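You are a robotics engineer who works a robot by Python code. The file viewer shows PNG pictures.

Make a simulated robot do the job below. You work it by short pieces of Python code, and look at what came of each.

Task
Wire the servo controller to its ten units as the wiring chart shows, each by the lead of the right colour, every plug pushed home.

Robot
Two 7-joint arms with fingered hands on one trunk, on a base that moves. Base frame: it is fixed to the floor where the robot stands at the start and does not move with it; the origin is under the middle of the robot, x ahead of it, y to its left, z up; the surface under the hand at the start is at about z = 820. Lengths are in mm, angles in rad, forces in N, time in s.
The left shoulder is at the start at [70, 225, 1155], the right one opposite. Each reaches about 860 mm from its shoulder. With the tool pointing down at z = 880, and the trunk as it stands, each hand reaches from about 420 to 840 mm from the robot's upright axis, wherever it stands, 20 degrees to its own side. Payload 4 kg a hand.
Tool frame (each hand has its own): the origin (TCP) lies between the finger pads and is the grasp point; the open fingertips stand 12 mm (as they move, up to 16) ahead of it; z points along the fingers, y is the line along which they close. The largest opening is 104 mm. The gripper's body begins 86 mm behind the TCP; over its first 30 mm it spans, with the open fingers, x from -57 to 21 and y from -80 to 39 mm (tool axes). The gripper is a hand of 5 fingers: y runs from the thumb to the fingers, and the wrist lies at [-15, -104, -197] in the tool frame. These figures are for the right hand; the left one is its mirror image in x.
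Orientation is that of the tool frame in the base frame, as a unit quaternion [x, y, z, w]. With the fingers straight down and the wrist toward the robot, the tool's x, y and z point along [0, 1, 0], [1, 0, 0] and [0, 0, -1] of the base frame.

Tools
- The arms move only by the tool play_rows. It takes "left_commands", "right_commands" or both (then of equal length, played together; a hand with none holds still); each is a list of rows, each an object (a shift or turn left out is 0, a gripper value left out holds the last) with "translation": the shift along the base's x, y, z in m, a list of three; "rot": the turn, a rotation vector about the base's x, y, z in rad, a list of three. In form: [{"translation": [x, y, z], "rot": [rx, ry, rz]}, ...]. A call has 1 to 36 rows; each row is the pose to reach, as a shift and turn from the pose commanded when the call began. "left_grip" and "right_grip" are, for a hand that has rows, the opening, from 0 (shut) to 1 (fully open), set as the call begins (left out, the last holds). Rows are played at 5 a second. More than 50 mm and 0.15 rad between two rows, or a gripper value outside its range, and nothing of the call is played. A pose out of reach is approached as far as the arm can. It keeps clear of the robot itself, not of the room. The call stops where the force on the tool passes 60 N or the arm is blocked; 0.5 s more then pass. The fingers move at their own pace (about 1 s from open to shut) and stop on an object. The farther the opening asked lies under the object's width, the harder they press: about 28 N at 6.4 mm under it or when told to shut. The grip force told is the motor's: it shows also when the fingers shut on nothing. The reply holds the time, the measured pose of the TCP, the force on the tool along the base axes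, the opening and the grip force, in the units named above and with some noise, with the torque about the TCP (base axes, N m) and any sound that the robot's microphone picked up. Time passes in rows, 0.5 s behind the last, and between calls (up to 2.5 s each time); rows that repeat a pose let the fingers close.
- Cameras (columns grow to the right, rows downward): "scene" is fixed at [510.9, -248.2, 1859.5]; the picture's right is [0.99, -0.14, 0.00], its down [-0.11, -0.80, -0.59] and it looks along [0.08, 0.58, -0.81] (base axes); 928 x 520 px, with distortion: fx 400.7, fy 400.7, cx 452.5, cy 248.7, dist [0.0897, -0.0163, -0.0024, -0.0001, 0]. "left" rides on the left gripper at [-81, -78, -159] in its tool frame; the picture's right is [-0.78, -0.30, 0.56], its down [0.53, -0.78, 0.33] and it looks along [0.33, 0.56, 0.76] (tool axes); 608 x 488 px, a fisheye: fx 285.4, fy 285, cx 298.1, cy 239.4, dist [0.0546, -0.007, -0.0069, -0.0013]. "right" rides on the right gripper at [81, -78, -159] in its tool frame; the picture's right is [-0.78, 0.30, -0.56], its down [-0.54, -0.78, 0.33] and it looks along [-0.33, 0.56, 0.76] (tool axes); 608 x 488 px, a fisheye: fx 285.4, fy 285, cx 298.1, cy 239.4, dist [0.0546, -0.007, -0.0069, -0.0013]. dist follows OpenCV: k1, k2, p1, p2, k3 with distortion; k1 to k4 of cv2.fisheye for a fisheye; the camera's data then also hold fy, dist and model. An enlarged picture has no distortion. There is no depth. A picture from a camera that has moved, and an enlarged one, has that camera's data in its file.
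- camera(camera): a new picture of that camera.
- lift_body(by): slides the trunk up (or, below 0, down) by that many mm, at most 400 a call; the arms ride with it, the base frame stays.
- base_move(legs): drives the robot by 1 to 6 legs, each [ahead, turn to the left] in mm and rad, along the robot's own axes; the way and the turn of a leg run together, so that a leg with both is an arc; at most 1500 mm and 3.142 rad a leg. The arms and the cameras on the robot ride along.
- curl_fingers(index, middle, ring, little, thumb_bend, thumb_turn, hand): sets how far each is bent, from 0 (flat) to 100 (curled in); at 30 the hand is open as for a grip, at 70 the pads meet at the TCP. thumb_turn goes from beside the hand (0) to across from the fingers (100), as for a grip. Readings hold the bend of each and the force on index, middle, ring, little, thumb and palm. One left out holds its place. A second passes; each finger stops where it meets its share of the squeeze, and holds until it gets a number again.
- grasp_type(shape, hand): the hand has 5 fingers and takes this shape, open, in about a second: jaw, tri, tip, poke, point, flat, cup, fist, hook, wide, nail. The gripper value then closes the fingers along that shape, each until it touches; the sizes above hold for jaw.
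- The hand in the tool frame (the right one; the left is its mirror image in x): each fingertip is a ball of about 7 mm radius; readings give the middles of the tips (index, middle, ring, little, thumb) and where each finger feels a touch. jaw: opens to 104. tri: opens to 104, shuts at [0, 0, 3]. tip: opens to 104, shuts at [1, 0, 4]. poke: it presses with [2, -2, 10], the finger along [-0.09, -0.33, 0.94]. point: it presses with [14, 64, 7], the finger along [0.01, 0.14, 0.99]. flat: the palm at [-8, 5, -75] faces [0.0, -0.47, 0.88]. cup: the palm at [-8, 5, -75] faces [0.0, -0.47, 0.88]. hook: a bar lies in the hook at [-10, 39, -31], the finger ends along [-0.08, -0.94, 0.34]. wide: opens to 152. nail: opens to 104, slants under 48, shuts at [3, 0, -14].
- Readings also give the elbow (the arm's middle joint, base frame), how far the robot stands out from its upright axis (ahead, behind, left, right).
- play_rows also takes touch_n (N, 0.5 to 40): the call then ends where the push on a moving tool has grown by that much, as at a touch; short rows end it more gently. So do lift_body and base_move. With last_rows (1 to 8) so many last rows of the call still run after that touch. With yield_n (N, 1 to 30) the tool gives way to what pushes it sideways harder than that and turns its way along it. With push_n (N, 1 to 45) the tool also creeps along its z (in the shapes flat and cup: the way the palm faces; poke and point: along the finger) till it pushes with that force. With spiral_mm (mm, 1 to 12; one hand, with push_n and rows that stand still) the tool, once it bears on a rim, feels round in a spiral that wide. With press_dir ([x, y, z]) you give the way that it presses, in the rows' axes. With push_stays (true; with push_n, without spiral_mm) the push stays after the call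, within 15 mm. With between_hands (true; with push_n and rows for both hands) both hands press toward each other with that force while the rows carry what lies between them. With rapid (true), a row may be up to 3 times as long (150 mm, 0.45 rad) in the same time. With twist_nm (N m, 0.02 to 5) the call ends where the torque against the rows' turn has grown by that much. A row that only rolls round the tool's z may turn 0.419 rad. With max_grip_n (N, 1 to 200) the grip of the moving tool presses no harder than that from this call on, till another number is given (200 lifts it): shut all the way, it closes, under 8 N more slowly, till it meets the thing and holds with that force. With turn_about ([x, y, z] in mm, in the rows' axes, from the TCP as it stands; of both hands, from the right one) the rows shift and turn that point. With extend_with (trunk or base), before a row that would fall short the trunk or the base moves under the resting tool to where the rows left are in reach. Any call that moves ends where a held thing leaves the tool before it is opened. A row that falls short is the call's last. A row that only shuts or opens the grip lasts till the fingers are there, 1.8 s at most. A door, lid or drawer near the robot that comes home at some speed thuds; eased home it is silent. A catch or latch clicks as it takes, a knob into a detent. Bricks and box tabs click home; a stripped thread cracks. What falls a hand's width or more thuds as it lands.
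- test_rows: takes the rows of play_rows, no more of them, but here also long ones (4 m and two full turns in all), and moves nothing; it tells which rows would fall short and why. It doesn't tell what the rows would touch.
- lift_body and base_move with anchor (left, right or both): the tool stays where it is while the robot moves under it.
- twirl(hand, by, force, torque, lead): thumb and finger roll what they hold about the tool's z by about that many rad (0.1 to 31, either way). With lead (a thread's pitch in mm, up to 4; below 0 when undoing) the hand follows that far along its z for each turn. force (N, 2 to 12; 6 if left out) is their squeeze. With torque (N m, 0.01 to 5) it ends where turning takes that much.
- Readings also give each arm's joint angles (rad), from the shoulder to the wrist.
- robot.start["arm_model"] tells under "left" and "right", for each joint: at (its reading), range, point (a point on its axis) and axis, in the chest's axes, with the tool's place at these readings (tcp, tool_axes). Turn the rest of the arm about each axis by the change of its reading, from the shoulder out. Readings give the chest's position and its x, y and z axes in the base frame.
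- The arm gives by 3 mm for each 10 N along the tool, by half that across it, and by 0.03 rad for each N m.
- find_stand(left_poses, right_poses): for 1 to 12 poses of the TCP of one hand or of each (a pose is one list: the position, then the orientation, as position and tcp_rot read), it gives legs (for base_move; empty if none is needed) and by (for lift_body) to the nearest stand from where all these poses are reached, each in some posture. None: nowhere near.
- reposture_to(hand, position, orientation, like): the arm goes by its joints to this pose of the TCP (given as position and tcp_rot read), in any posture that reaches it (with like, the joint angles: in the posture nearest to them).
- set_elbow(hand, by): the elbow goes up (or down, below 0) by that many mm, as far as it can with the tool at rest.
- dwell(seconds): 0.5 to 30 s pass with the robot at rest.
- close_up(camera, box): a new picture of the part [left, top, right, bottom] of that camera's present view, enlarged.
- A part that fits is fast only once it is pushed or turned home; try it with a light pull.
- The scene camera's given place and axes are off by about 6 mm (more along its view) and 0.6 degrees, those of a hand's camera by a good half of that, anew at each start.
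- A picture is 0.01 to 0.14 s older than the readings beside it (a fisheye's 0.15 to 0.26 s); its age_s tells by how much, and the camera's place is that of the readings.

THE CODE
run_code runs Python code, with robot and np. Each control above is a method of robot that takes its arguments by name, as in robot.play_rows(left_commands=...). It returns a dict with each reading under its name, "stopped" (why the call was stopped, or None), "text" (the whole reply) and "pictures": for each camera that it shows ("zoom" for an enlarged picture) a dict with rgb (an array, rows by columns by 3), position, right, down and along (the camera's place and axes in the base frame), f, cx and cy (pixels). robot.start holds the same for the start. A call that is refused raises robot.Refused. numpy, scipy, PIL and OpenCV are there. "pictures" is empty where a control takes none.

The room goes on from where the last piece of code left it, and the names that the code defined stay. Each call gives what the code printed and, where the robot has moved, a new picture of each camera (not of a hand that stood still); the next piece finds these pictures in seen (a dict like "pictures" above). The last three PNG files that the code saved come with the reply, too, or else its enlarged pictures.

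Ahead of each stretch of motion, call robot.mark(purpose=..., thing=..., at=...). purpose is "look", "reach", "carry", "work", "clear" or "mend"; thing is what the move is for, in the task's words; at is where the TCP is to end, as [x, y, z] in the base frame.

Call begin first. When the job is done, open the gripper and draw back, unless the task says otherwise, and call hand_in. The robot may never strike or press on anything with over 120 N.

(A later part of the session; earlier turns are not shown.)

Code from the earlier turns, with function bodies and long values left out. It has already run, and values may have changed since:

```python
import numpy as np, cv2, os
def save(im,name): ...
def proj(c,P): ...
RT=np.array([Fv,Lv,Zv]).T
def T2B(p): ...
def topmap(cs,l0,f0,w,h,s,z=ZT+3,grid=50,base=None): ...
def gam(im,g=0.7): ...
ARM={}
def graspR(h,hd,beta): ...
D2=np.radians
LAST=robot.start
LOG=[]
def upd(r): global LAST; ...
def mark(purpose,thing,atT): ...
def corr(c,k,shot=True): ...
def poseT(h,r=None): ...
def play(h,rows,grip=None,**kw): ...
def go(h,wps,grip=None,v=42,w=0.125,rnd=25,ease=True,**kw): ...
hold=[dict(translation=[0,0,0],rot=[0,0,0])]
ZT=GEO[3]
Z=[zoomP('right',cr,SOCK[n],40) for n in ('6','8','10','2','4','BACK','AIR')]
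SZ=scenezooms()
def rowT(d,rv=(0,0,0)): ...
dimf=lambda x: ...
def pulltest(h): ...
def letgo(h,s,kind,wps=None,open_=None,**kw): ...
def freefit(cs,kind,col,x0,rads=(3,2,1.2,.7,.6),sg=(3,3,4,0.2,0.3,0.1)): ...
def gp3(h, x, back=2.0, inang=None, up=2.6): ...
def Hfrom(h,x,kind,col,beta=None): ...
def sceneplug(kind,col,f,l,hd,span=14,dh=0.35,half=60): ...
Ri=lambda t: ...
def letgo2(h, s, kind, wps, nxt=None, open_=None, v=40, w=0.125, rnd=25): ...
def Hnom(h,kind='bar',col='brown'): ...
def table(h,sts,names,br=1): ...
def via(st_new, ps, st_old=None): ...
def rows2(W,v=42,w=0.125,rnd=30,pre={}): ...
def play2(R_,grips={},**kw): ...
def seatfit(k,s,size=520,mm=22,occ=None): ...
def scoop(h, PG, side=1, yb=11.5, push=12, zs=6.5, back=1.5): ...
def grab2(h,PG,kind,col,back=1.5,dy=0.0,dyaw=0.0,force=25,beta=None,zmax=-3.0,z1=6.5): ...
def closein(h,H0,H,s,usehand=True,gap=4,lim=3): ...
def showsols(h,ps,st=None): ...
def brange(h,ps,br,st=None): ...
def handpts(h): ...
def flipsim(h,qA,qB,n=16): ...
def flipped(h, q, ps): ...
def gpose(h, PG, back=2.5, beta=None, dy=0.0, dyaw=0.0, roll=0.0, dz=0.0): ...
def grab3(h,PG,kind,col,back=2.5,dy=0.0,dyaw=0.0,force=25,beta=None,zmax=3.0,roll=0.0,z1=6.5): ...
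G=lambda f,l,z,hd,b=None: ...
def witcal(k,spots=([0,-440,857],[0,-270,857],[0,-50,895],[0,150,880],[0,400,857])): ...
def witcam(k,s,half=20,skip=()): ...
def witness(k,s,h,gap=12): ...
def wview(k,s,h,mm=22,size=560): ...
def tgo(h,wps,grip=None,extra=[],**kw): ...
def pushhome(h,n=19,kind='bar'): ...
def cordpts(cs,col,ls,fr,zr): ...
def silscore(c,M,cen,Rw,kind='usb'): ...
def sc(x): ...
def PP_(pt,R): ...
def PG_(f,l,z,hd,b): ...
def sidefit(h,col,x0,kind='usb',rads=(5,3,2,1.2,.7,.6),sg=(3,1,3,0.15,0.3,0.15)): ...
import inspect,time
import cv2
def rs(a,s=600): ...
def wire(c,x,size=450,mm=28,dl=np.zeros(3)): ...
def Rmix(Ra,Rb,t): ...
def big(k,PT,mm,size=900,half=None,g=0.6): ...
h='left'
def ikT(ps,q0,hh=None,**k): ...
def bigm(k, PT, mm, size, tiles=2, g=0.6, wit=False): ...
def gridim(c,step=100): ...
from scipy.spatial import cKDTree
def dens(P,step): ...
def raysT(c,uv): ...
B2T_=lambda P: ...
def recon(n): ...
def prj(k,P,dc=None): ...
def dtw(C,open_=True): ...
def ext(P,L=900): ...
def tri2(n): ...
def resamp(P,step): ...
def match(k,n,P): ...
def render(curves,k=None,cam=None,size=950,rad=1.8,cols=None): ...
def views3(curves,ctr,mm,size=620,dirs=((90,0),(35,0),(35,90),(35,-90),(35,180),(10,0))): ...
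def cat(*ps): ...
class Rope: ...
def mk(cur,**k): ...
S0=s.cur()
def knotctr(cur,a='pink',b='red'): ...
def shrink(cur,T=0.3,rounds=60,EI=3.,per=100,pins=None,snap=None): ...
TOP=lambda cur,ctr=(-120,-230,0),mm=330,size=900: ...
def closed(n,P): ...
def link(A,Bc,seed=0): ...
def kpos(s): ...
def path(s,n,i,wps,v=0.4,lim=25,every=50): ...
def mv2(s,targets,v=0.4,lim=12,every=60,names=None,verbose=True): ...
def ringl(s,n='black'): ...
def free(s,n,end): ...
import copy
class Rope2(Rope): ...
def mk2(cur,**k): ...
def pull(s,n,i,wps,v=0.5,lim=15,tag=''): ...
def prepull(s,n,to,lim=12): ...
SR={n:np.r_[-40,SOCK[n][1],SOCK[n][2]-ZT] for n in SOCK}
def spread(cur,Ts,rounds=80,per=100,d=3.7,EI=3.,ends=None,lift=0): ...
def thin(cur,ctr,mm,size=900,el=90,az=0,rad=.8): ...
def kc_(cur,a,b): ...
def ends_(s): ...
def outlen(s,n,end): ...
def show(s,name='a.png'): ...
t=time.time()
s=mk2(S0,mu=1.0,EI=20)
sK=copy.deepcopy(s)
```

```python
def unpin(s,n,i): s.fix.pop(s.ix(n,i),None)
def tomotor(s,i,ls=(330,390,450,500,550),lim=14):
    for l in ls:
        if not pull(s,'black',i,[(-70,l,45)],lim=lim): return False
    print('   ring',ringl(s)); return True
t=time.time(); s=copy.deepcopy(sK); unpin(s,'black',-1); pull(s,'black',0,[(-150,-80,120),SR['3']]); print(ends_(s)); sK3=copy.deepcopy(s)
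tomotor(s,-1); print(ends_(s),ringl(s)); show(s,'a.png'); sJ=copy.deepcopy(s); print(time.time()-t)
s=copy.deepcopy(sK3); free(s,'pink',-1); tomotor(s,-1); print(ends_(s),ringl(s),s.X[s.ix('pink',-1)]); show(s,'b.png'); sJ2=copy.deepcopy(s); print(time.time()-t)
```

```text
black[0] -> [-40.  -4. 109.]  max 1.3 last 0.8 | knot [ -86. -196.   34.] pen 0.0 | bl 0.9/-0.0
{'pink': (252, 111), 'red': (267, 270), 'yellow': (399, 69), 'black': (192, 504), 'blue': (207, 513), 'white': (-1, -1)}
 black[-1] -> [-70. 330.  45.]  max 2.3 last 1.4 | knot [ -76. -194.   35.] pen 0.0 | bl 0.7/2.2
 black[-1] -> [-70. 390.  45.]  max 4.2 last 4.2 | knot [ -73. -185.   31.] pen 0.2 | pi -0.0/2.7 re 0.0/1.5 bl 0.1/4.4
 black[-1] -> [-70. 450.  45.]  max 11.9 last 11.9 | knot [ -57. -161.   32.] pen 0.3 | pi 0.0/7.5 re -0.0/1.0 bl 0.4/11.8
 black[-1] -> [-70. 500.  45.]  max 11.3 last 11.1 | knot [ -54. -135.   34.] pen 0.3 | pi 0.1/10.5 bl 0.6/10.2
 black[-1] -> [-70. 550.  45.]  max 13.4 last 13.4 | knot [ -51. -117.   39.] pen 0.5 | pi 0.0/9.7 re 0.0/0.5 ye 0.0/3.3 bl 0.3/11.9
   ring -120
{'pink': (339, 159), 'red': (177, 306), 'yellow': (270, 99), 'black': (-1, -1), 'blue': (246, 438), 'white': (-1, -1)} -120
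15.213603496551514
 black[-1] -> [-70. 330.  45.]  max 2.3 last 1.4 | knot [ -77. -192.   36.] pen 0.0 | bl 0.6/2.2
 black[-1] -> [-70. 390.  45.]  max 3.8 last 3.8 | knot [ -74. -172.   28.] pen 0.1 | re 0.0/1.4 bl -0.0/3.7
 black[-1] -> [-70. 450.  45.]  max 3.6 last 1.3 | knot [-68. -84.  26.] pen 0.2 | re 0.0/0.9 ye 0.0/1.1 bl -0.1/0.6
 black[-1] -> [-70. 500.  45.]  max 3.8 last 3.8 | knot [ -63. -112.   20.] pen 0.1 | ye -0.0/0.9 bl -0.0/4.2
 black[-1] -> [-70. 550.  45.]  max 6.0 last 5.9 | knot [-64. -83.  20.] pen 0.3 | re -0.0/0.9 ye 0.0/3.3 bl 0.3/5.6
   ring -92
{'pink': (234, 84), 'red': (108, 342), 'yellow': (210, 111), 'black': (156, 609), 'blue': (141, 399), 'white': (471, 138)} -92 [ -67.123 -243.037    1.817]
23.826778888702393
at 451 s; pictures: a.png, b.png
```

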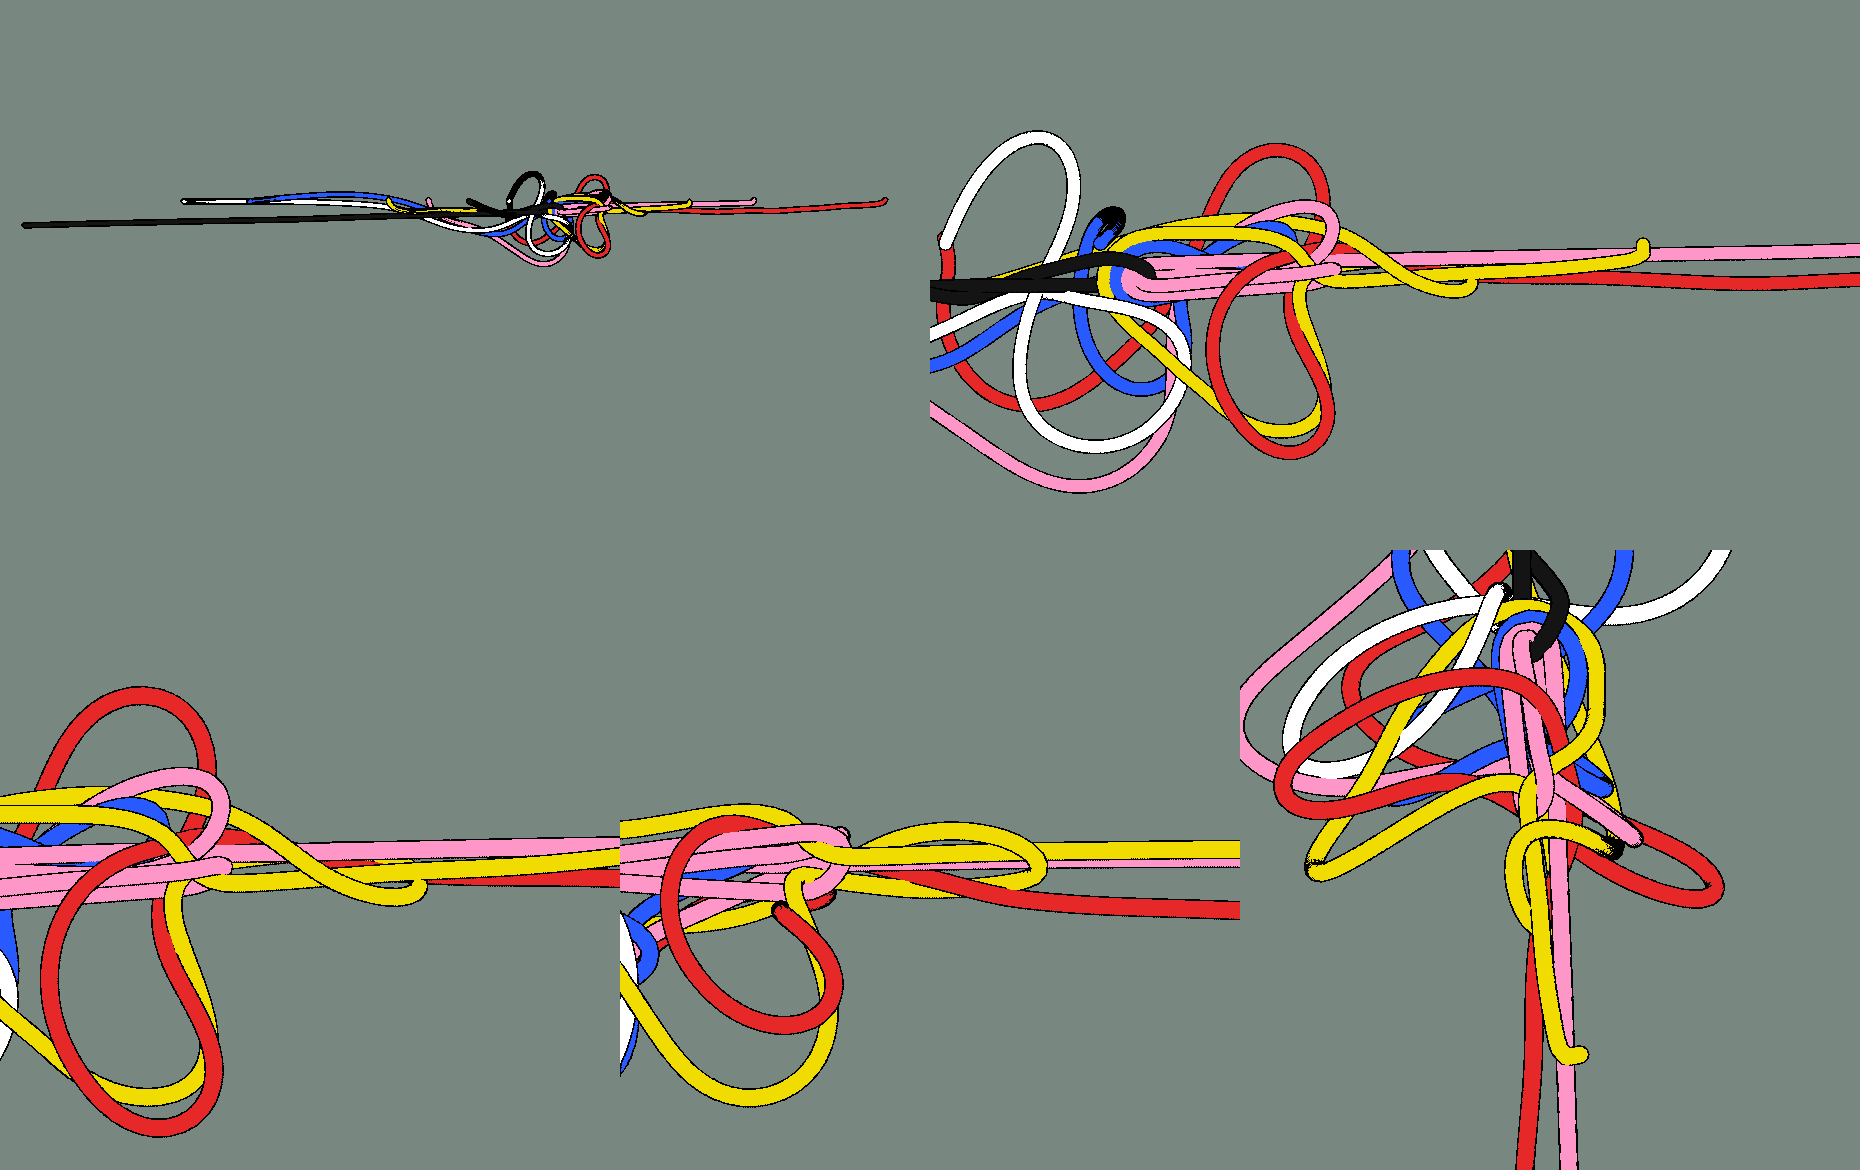

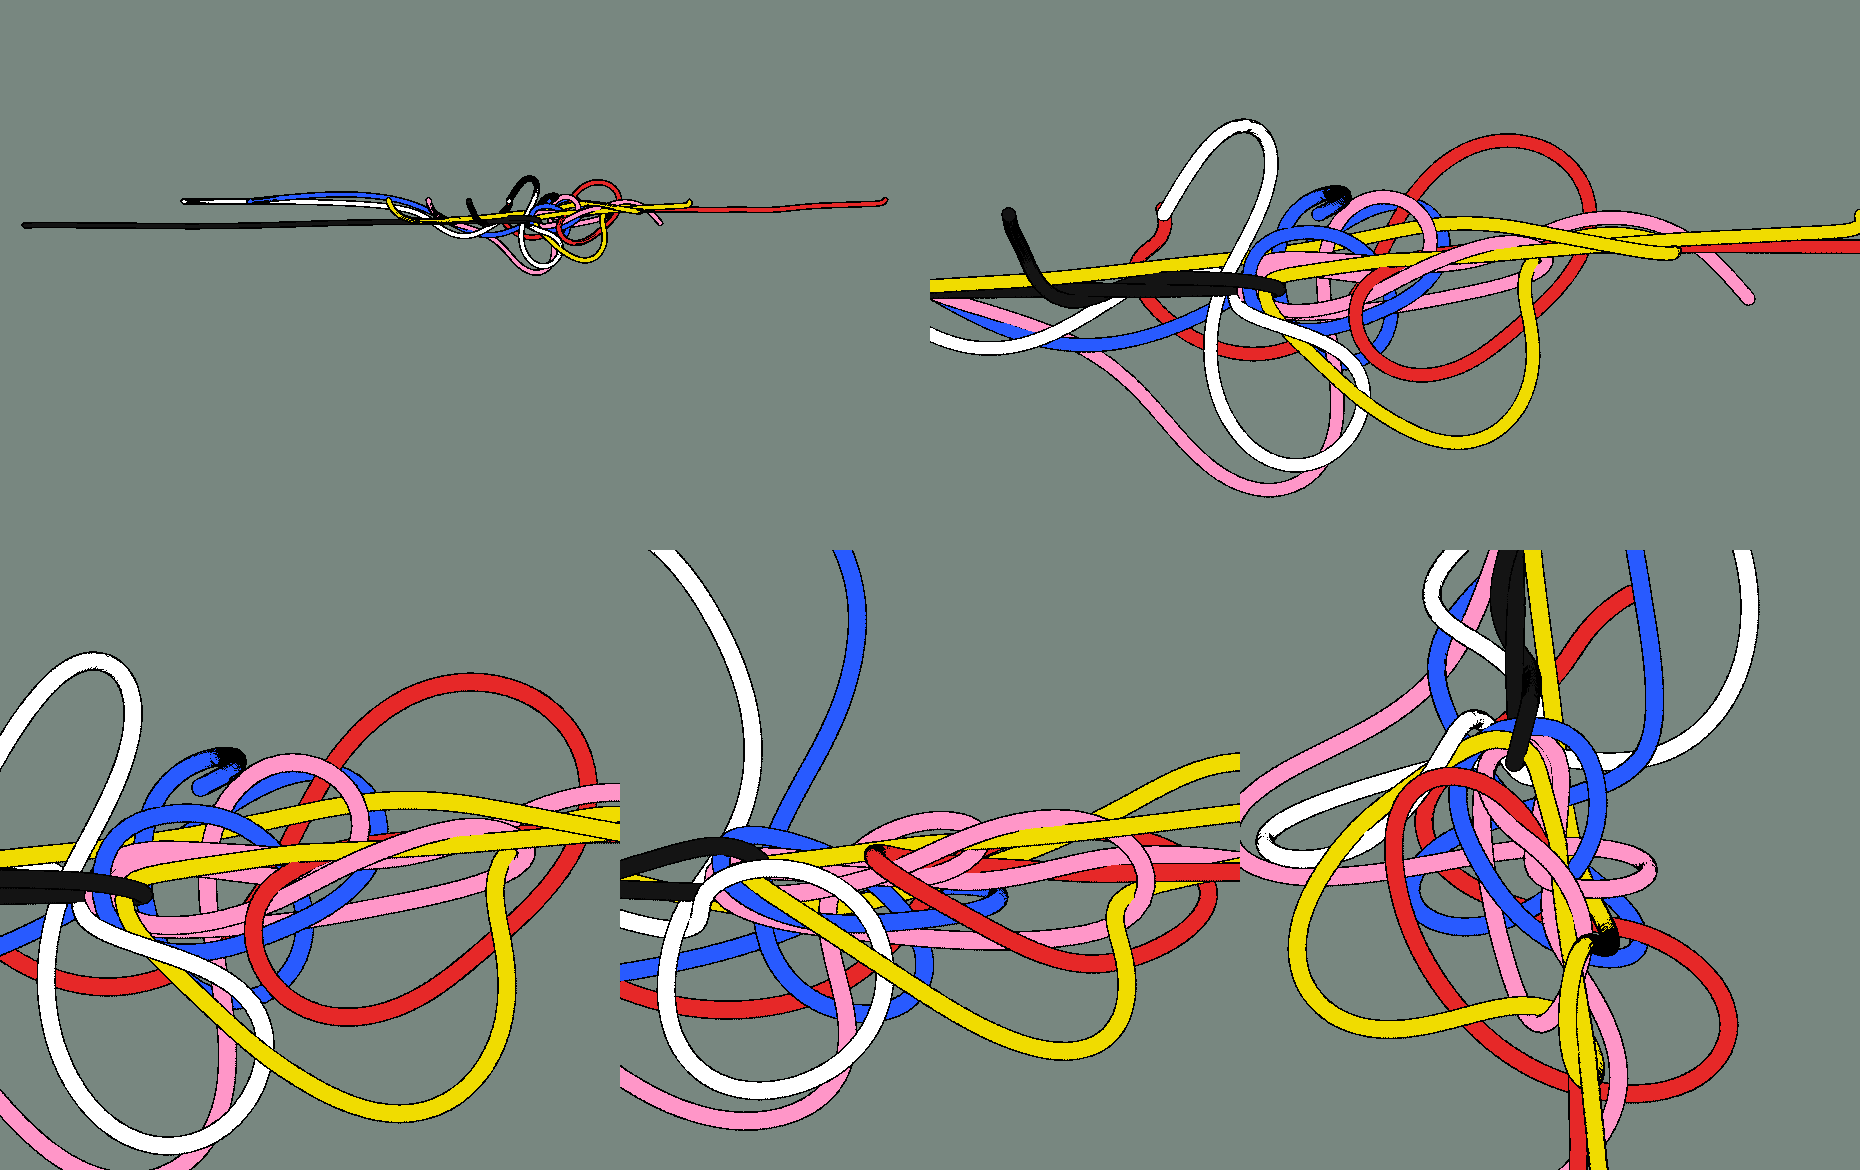

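```python
PPt=[-140,-420,ZT+6]
PV={k:bigm(k,PPt,75,1100,tiles=2) for k in ('left','scene','right')}
save(np.hstack([gridim(PV['scene']),gridim(PV['right'])]),'a.png'); save(gridim(PV['left']),'b.png')
```

```text
at 451 s; pictures: b.png
```

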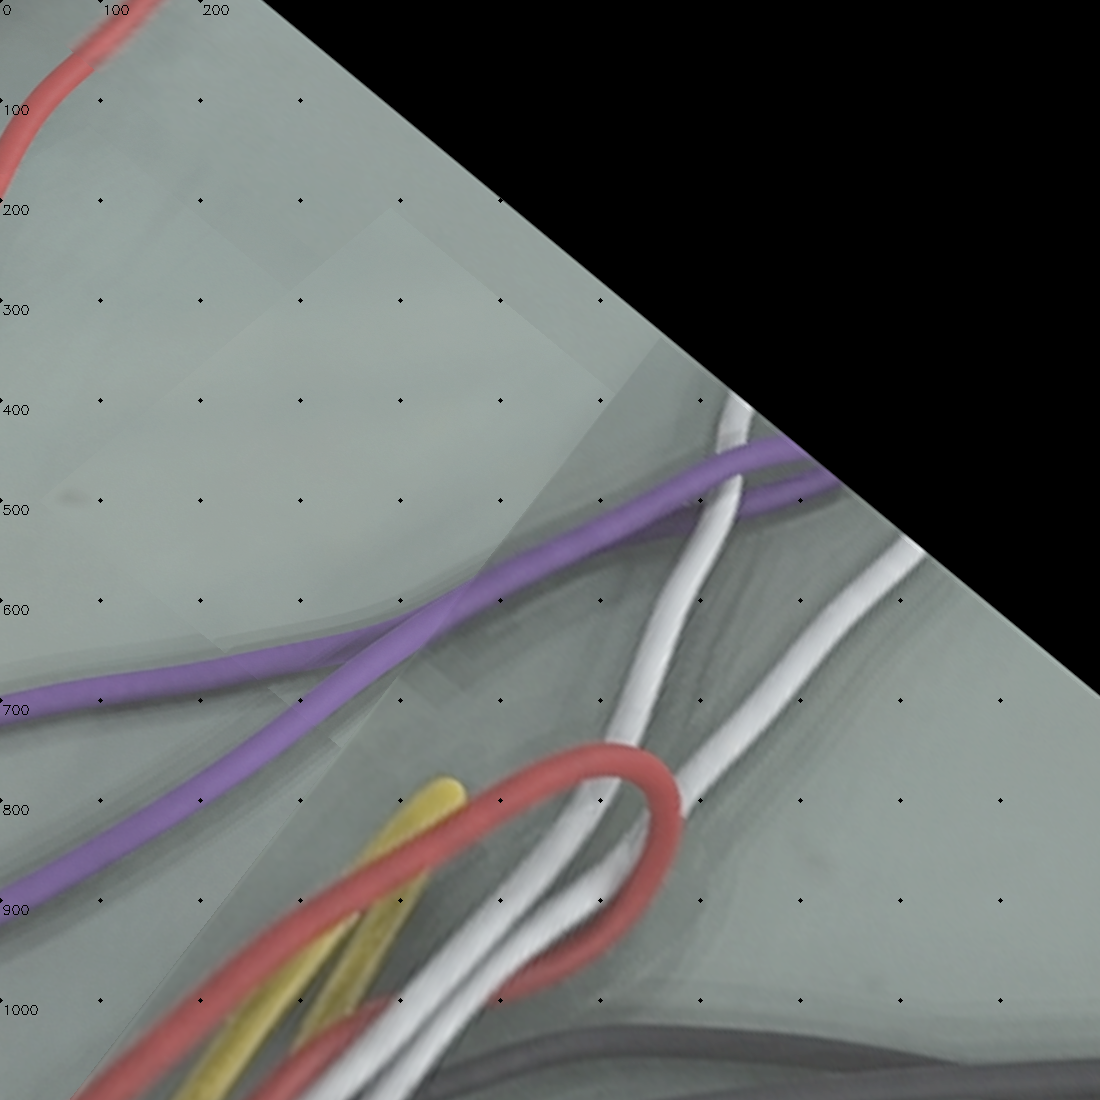

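```python
save(gridim(PV['scene']),'a.png'); save(gridim(PV['right']),'b.png')
```

```text
at 451 s; pictures: a.png, b.png
```

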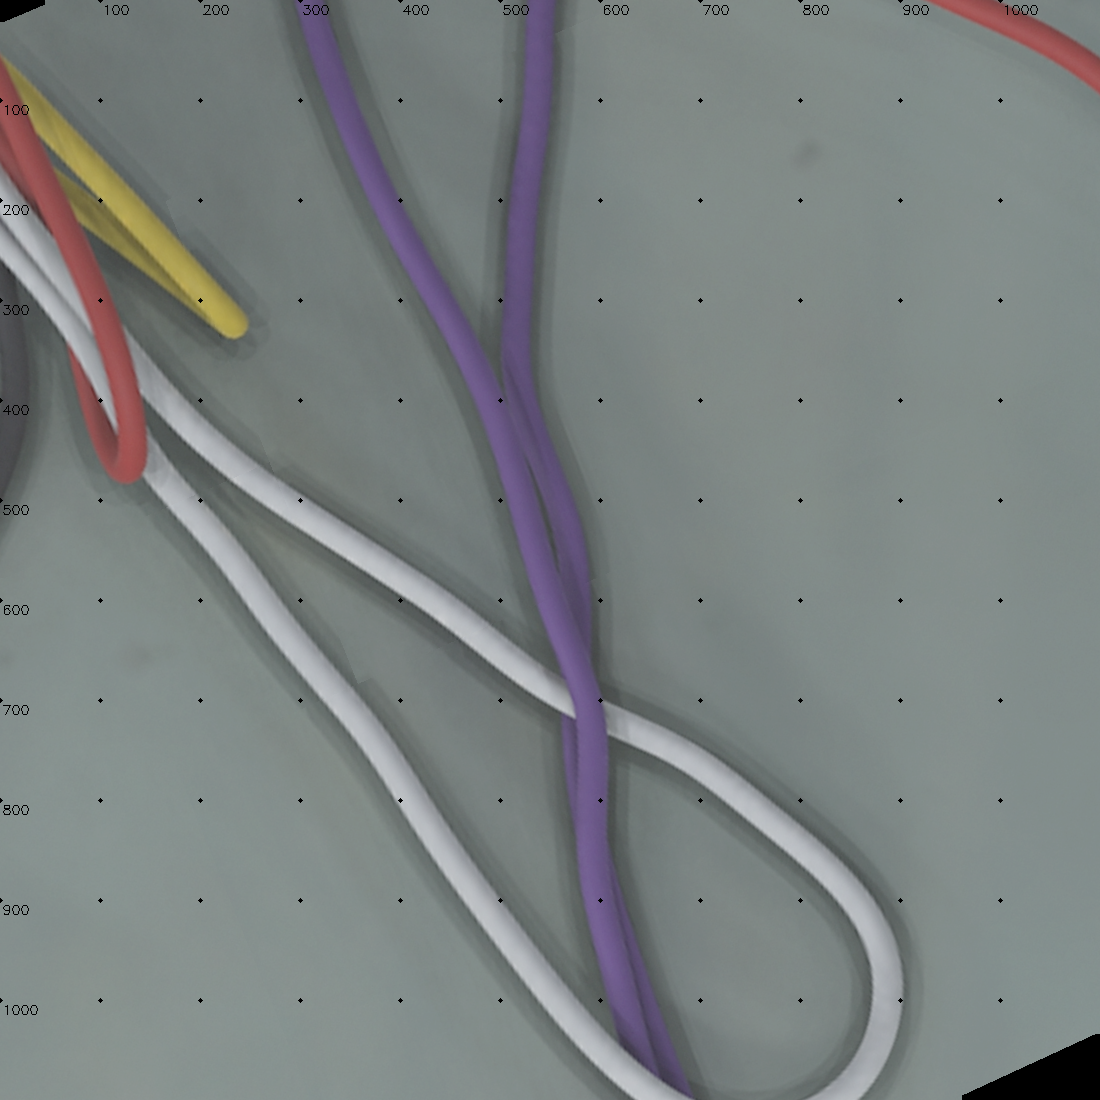

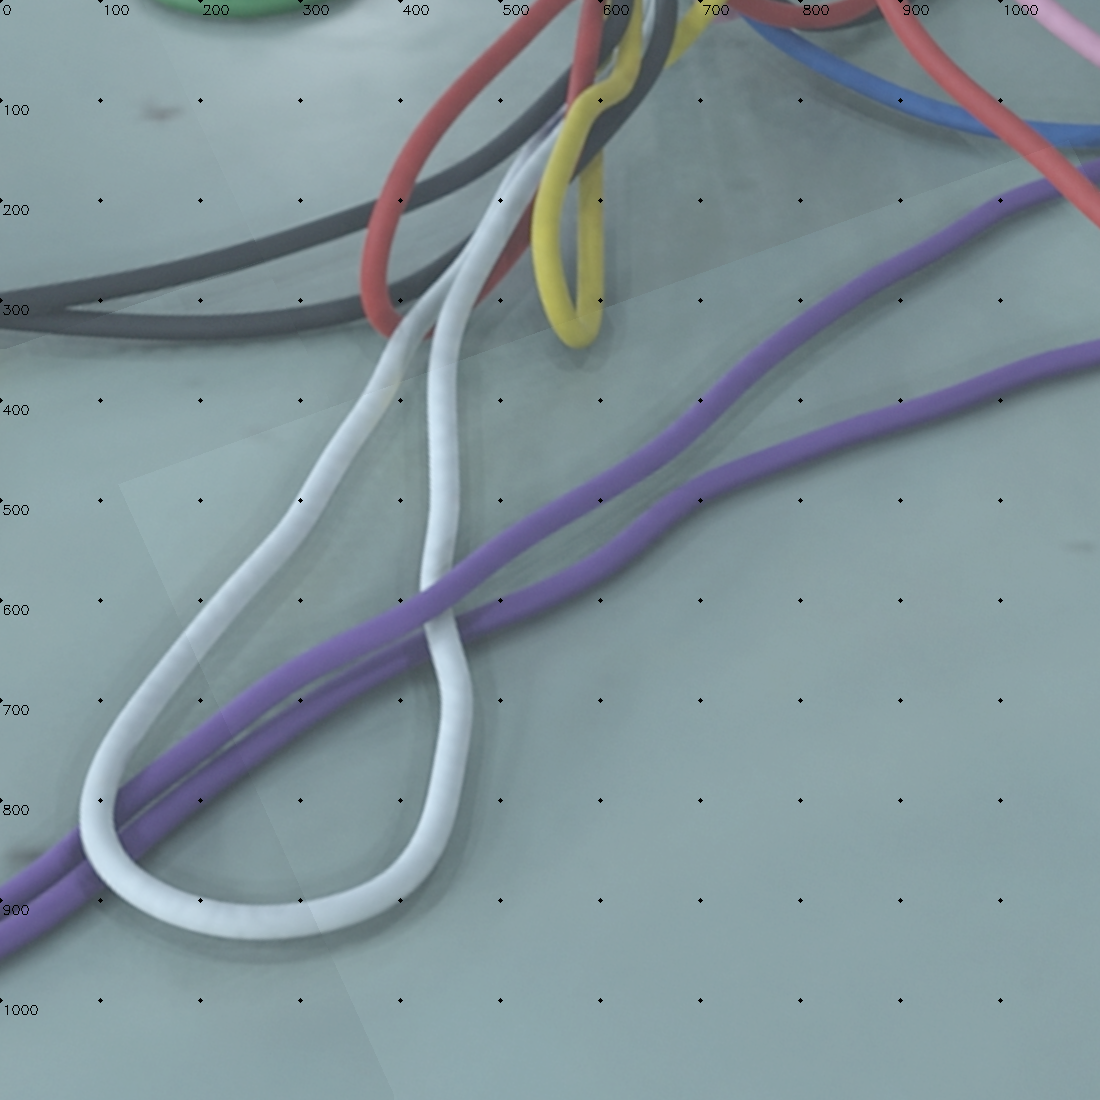

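```python
def tripoly(c1,a,c2,b,step=12):
    a=dens(a,step); b=dens(b,2); d1=raysT(c1,a)[:,None]; d2=raysT(c2,b)[None]; o1=B2T_(c1['position']); o2=B2T_(c2['position']); w=o2-o1
    c=(d1*d2).sum(-1); t1=((d1@w)-c*(d2@w))/(1-c*c); t2=(c*(d1@w)-(d2@w))/(1-c*c); P1=o1+d1*t1[...,None]; P2=o2+d2*t2[...,None]; e=np.linalg.norm(P1-P2,axis=-1); j=e.argmin(1); i=np.arange(len(a)); return np.c_[(P1+P2)[i,j]/2-[0,0,ZT],e[i,j]]
U1c=tripoly(PV['scene'],[(312,0),(360,150),(420,275),(490,385),(530,520),(575,650),(592,740),(592,850),(620,1000),(645,1065)],PV['right'],[(1100,170),(1000,210),(850,290),(700,415),(600,485),(500,550),(400,618),(280,680),(130,795)],60)
U2c=tripoly(PV['scene'],[(542,0),(525,200),(516,340),(545,440),(575,540),(578,650),(572,750),(600,870),(675,1090)],PV['right'],[(1100,350),(900,415),(700,490),(600,565),(480,620),(350,680),(130,835)],60)
print(U1c.round(1)); print(U2c.round(1))
for ps in (G(-135,-415,ZT+10,-135,0),G(-135,-415,ZT+10,-135,15),G(-110,-400,ZT+300,-135,15),G(-140,-350,ZT+290,-135,15),G(-140,-350,ZT+290,-135,-10),G(-110,-380,ZT+290,-100,15)):
    print(ps[0],'br-',brange(h,ps,-1),'\n      br+',brange(h,ps,1))
```

```text
[[ -86.3 -344.5    4.3    0.1]
 [ -92.5 -351.6    4.3    0. ]
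 [ -98.4 -358.7    4.     0.1]
 [-104.  -365.9    3.7    0.1]
 [-109.4 -373.5    3.7    0.1]
 [-114.2 -381.6    4.8    0.1]
 [-118.8 -390.3    6.7    0.1]
 [-123.7 -398.7    8.6    0.1]
 [-129.5 -406.     9.2    0. ]
 [-135.7 -412.5    9.3    0.1]
 [-141.8 -419.2    9.5    0.1]
 [-147.5 -426.2   10.1    0.1]
 [-153.1 -433.    10.3    0.1]
 [-159.2 -439.1    9.9    0. ]
 [-165.9 -443.8    9.     0.1]
 [-173.1 -448.3    8.2    0.1]
 [-179.6 -453.5    7.8    0.1]
 [-185.8 -459.2    7.2    0.1]
 [-191.2 -465.2    6.1    0.1]
 [-195.2 -471.5    5.8    1.6]]
[[ -66.8 -370.5    0.7    0.1]
 [ -75.2 -376.     1.7    0.1]
 [ -83.6 -380.7    2.3    0.1]
 [ -92.1 -384.9    2.6    0.1]
 [-100.3 -388.9    2.5    0.1]
 [-108.2 -393.2    2.3    0.1]
 [-115.6 -398.6    2.2    0.1]
 [-121.8 -405.2    2.6    0.1]
 [-127.3 -412.3    2.6    0.1]
 [-133.1 -418.9    2.5    0.1]
 [-139.9 -424.7    2.6    0. ]
 [-147.3 -429.5    2.6    0. ]
 [-154.9 -433.6    2.1    0.1]
 [-162.  -438.1    1.6    0. ]
 [-168.6 -443.9    1.9    0. ]
 [-174.5 -450.5    2.6    0.1]
 [-179.9 -457.3    3.2    0. ]
 [-185.3 -463.9    3.5    0. ]
 [-190.5 -470.4    3.4    0.1]
 [-195.2 -476.3    3.3    1.6]]
[-135.    -415.     828.604] br- -30 q5  0.58 q6 -1.23 q7  0.73 |  10 q5  0.85 q6 -0.89 q7  1.17 |  50 q5  0.95 q6 -0.49 q7  1.66 
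      br+ -30 q5 -2.56 q6  1.23 q7 -2.41 |  10 q5 -2.29 q6  0.89 q7 -1.98 |  50 q5 -2.19 q6  0.49 q7 -1.48
[-135.    -415.     828.604] br- none 
      br+ none
[-110.    -400.    1118.604] br- -20 q5 -2.46 q6 -0.81 q7 -0.49 |  20 q5 -1.76 q6 -1.19 q7 -0.75 |  50 q5 -1.36 q6 -1.52 q7 -0.75 
      br+ -20 q5  0.69 q6  0.81 q7  2.65 |  20 q5  1.38 q6  1.19 q7  2.39 |  50 q5  1.78 q6  1.52 q7  2.39
[-140.    -350.    1108.604] br- -20 q5 -2.47 q6 -0.79 q7 -0.52 |  10 q5 -1.94 q6 -1.09 q7 -0.80 |  40 q5 -1.55 q6 -1.46 q7 -0.87 
      br+ -20 q5  0.67 q6  0.79 q7  2.62 |  10 q5  1.20 q6  1.09 q7  2.34 |  40 q5  1.59 q6  1.46 q7  2.27
[-140.    -350.    1108.604] br- -10 q5 -2.14 q6 -0.96 q7 -0.70 |  20 q5 -1.71 q6 -1.31 q7 -0.84 |  40 q5 -1.46 q6 -1.56 q7 -0.84 
      br+ -10 q5  1.00 q6  0.96 q7  2.44 |  20 q5  1.43 q6  1.31 q7  2.30 |  40 q5  1.68 q6  1.56 q7  2.30
[-110.    -380.    1108.604] br- -20 q5 -1.60 q6 -0.88 q7 -1.68 |  10 q5 -1.28 q6 -1.27 q7 -1.62 |  40 q5 -0.95 q6 -1.63 q7 -1.45 
      br+ -20 q5  1.55 q6  0.88 q7  1.46 |  10 q5  1.86 q6  1.27 q7  1.52 |  40 q5  2.19 q6  1.63 q7  1.69
at 451 s; pictures: none, as the robot has not moved
```

```python
h='left'; print(ARM['left']['d4'][[0,-1]])
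CP=np.array([-135.5,-412.3,ZT+10.5]); Rc=graspR(h,D2(-132),D2(5))
mark('reach','purple lead (threaded through the white loop)',CP-Rc@[-1,0,4])
r=upd(robot.grasp_type(shape='tip',hand='left'))
above=(CP-Rc@[-1,0,4]+[0,0,28],Rc)
r=tgo(h,[G(-150,-260,ZT+125,-100,D2(10)),(above[0]+[0,0,50],Rc),above],grip=22/104,v=40,w=0.125)
print(LAST['left_fingertips'])
c=big('left',CP,45,size=900); p,R=poseT(h)
im=c['rgb'].copy()
for P in U1c: cv2.circle(im,tuple(proj(c,T2B(P[:3]+[0,0,ZT])).astype(int)),3,(0,255,255),-1)
save(im,'a.png')
```

```text
[638.891 180.266]
t454.5 left at [-136.3 -413.2  858.9] F(tab) [-0.2  0.2 -0.4] open 22.2 grip 0.0 q [ 1.69  0.41 -2.08  1.62  0.99 -0.74  1.35] | stopped: None | left joints allow a turn about the tool's z of: [0.349, -2.269]
[[-0.1, 17.8, 4.5], [8.7, -3.6, -47.1], [24.7, -7.1, -55.2], [36.8, -8.2, -62.2], [-0.3, -19.6, 3.0]]
at 455 s; pictures: scene, left, a.png
```

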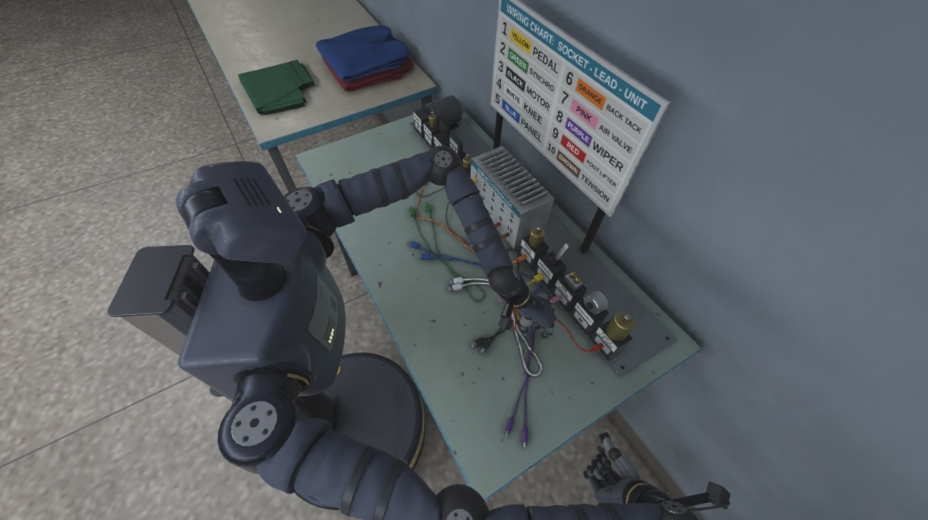

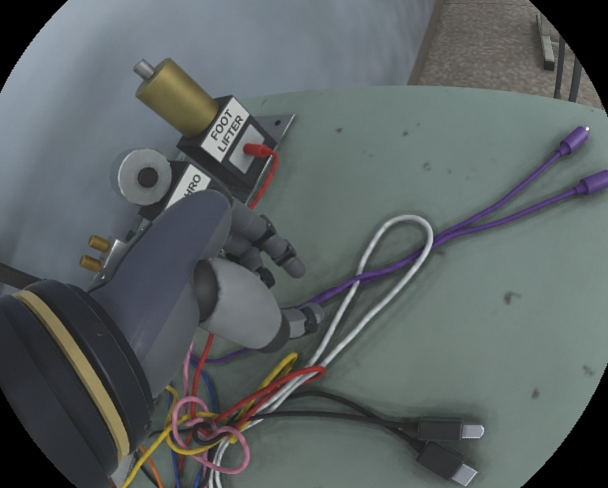

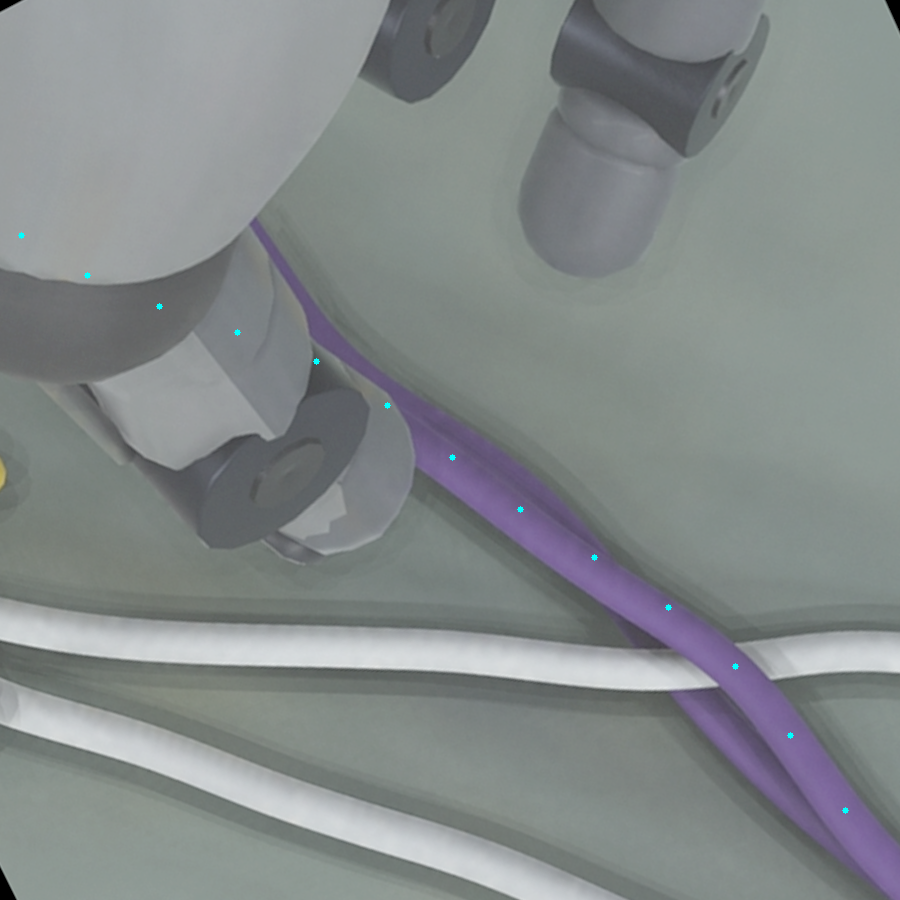

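```python
CP=np.array([-131.0,-407.6,ZT+10.3]); T0=CP-Rc@[-0.5,-1.5,4]
r=go(h,[(T0+[0,0,8],Rc),(T0,Rc)],grip=15/104,v=5,rnd=3,touch_n=3)
r=play(h,hold*4,grip=0.0,max_grip_n=18); print(LAST['left_fingertips'],LAST['left_finger forces'])
a=big('left',CP,35,size=800); b=big('right',CP,35,size=800); save(np.hstack([a['rgb'],b['rgb']]),'a.png')
```

```text
t456.5 left at [-126.9 -407.1  833.9] F(tab) [-1.  -0.7  0.2] open 14.3 grip 0.1 q [ 1.64  0.42 -2.08  1.58  0.94 -0.7   1.34] | stopped: None | left joints allow a turn about the tool's z of: [0.349, -2.269]
t458.2 left at [-127.  -407.4  834.1] F(tab) [ 0.4 -0.7  0.2] open 0.0 grip 18.1 q [ 1.64  0.42 -2.08  1.58  0.94 -0.7   1.34] | stopped: None | left_mean force: [0.2, 0.08, -0.07] ; right_mean force: [0.08, 0.08, -0.31] ; left joints allow a turn about the tool's z of: [0.349, -2.269]
[[-0.9, 6.3, 5.1], [8.3, -2.9, -53.2], [25.5, -7.2, -61.0], [36.3, -7.6, -66.7], [-0.2, -8.0, 4.5]] [0.0, 0.1, 0.1, 0.0, 0.0, 0.0]
at 458 s; pictures: scene, left, a.png
```

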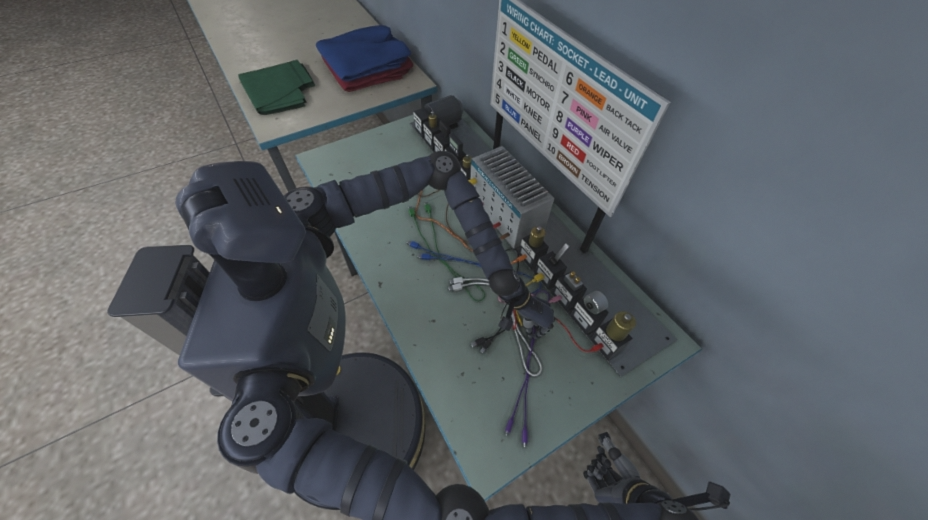

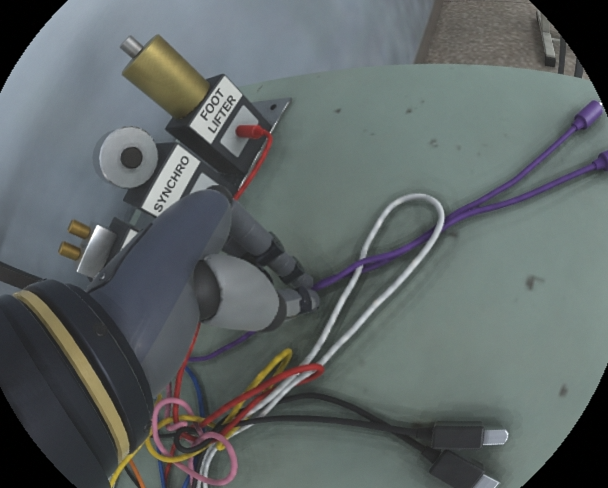

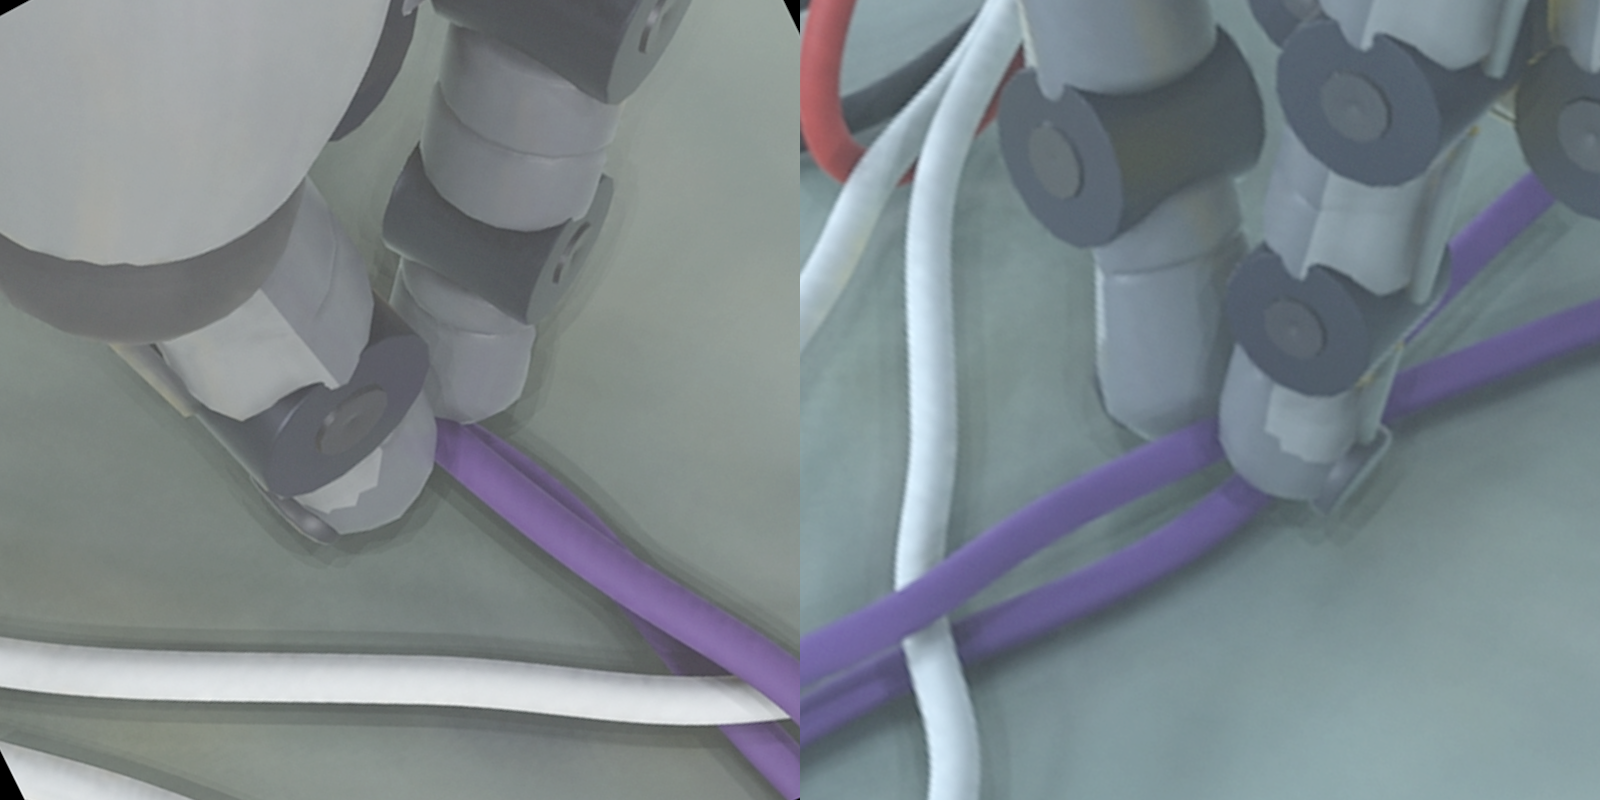

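```python
mark('mend','purple lead (pinch missed)',T0-[0,0,3])
p,R=poseT(h)
r=play(h,hold*2,grip=17/104)
a=big('left',CP,35,size=800); b=big('right',CP,35,size=800); sc=big('scene',CP,35,size=800)
for c in (a,b,sc):
    for P in U1c: cv2.circle(c['rgb'],tuple(proj(c,T2B(P[:3]+[0,0,ZT])).astype(int)),3,(0,255,255),-1)
save(np.hstack([a['rgb'],b['rgb']]),'a.png'); print(LAST['left_fingertips'])
```

```text
t459.4 left at [-127.1 -407.2  834. ] F(tab) [-0.5 -0.1  0.1] open 19.5 grip 0.2 q [ 1.64  0.42 -2.08  1.58  0.94 -0.7   1.34] | stopped: None | left_mean force: [0.22, -0.17, -0.12] ; right_mean force: [0.15, -0.05, 0.15] ; left joints allow a turn about the tool's z of: [0.349, -2.269]
[[-0.5, 15.1, 4.0], [9.3, -4.2, -46.6], [25.4, -7.0, -55.3], [37.1, -7.7, -61.8], [0.3, -17.0, 3.5]]
at 459 s; pictures: scene, left, a.png
```

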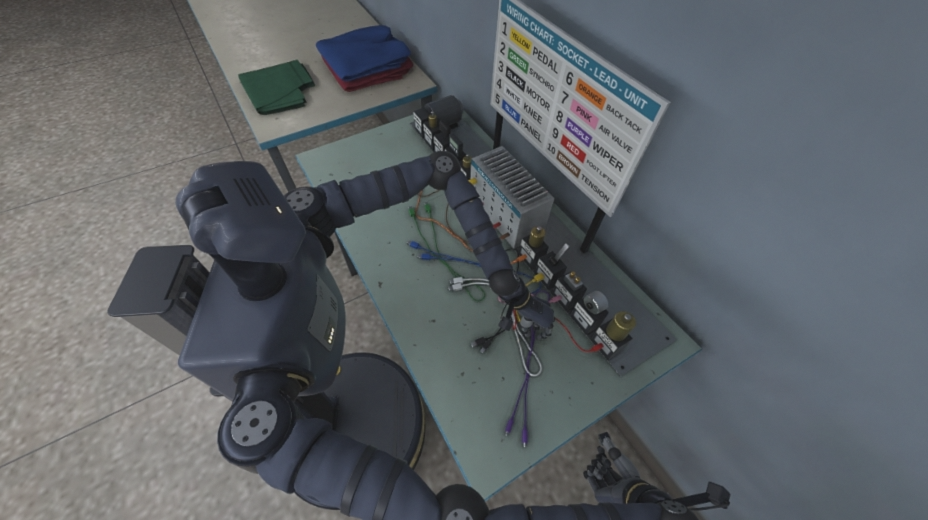

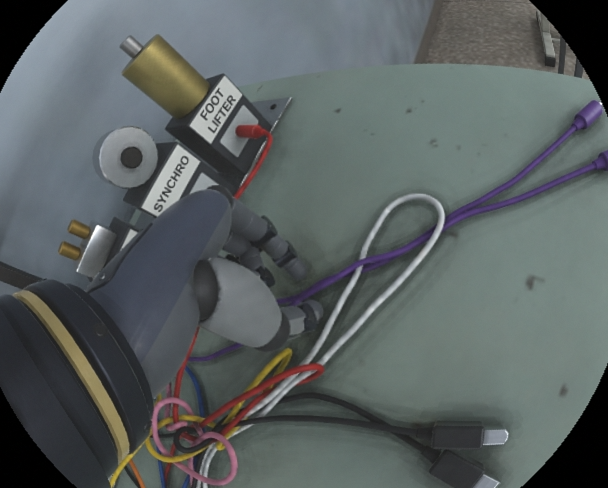

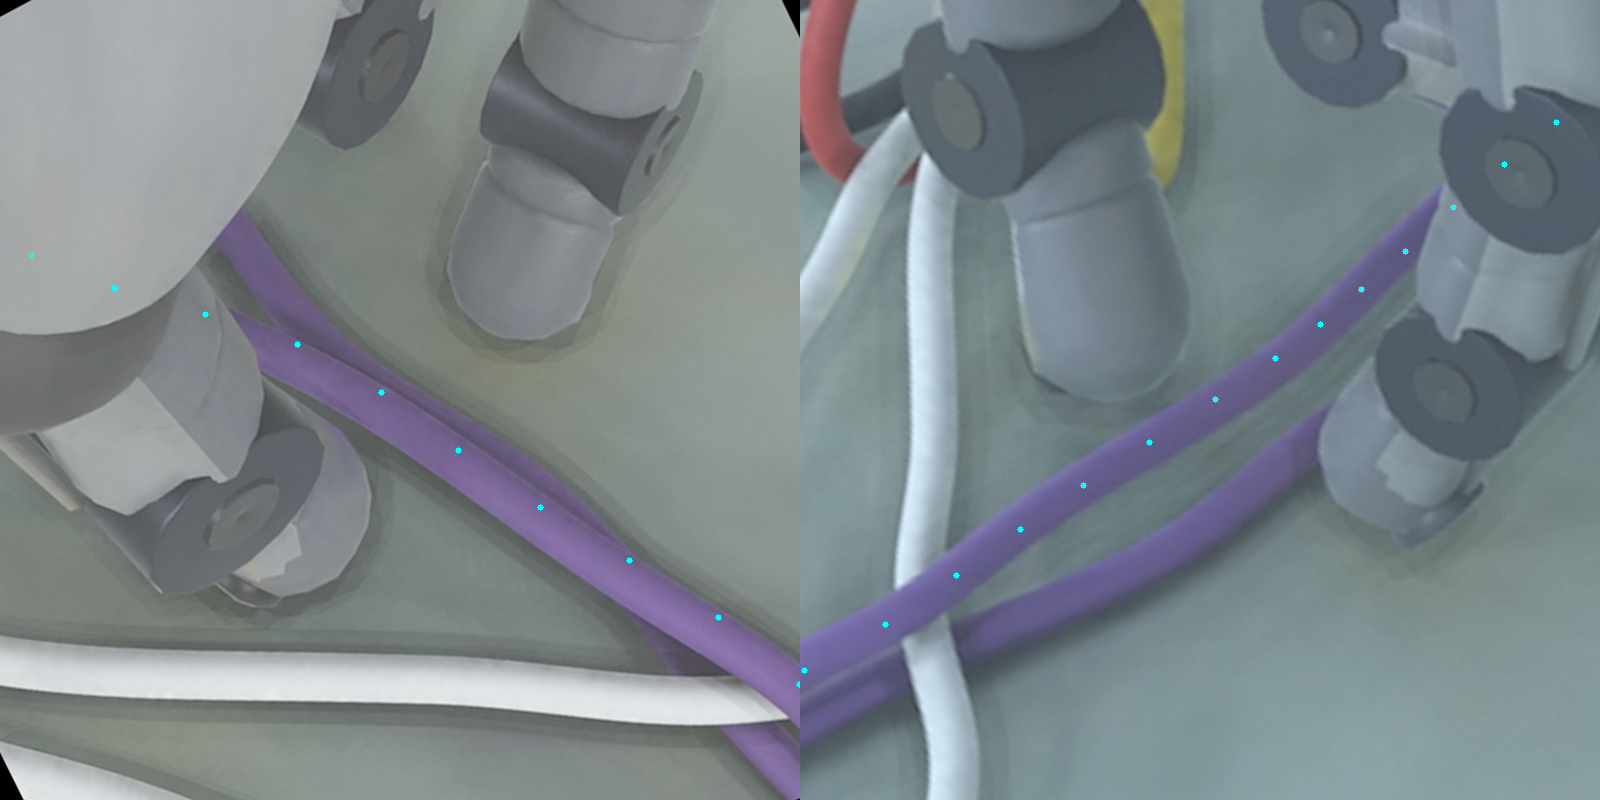

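```python
r=play(h,[rowT([0,0,-z]) for z in (1.5,3,4,5,6)],touch_n=2)
r=play(h,hold*4,grip=0.0,max_grip_n=18); print(LAST['left_fingertips'],LAST['left_finger forces'])
a=big('left',CP,35,size=800); b=big('right',CP,35,size=800); save(np.hstack([a['rgb'],b['rgb']]),'a.png')
```

```text
t460.8 left at [-128.2 -407.7  831.9] F(tab) [-0.7  0.5 -0.1] open 13.4 grip 10.6 q [ 1.63  0.42 -2.08  1.57  0.93 -0.7   1.35] | stopped: stopped in row 4 (left hand): the force on the tool changed by as much as was asked; the commanded pose now lies on the row's line, as far along as the tool got | left joints allow a turn about the tool's z of: [0.349, -2.269] ; stopped in row 4 (left hand): the force on the tool changed by as much as was asked; the commanded pose now lies on the row's line, as far along as the tool got
t462.1 left at [-128.1 -407.8  832.1] F(tab) [ 0.5 -0.5 -0.4] open 6.6 grip 17.7 q [ 1.63  0.42 -2.08  1.57  0.93 -0.7   1.35] | stopped: None | left_mean force: [-0.15, -0.14, 0.05] ; right_mean force: [-0.07, 0.11, -0.09] ; left joints allow a turn about the tool's z of: [0.349, -2.269]
[[-2.2, 7.2, 3.0], [8.2, -2.2, -58.4], [25.0, -4.7, -65.2], [36.6, -5.4, -70.5], [0.2, -8.1, 1.9]] [0.0, 0.0, 0.0, 0.0, 0.1, 0.0]
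at 462 s; pictures: scene, left, a.png
```

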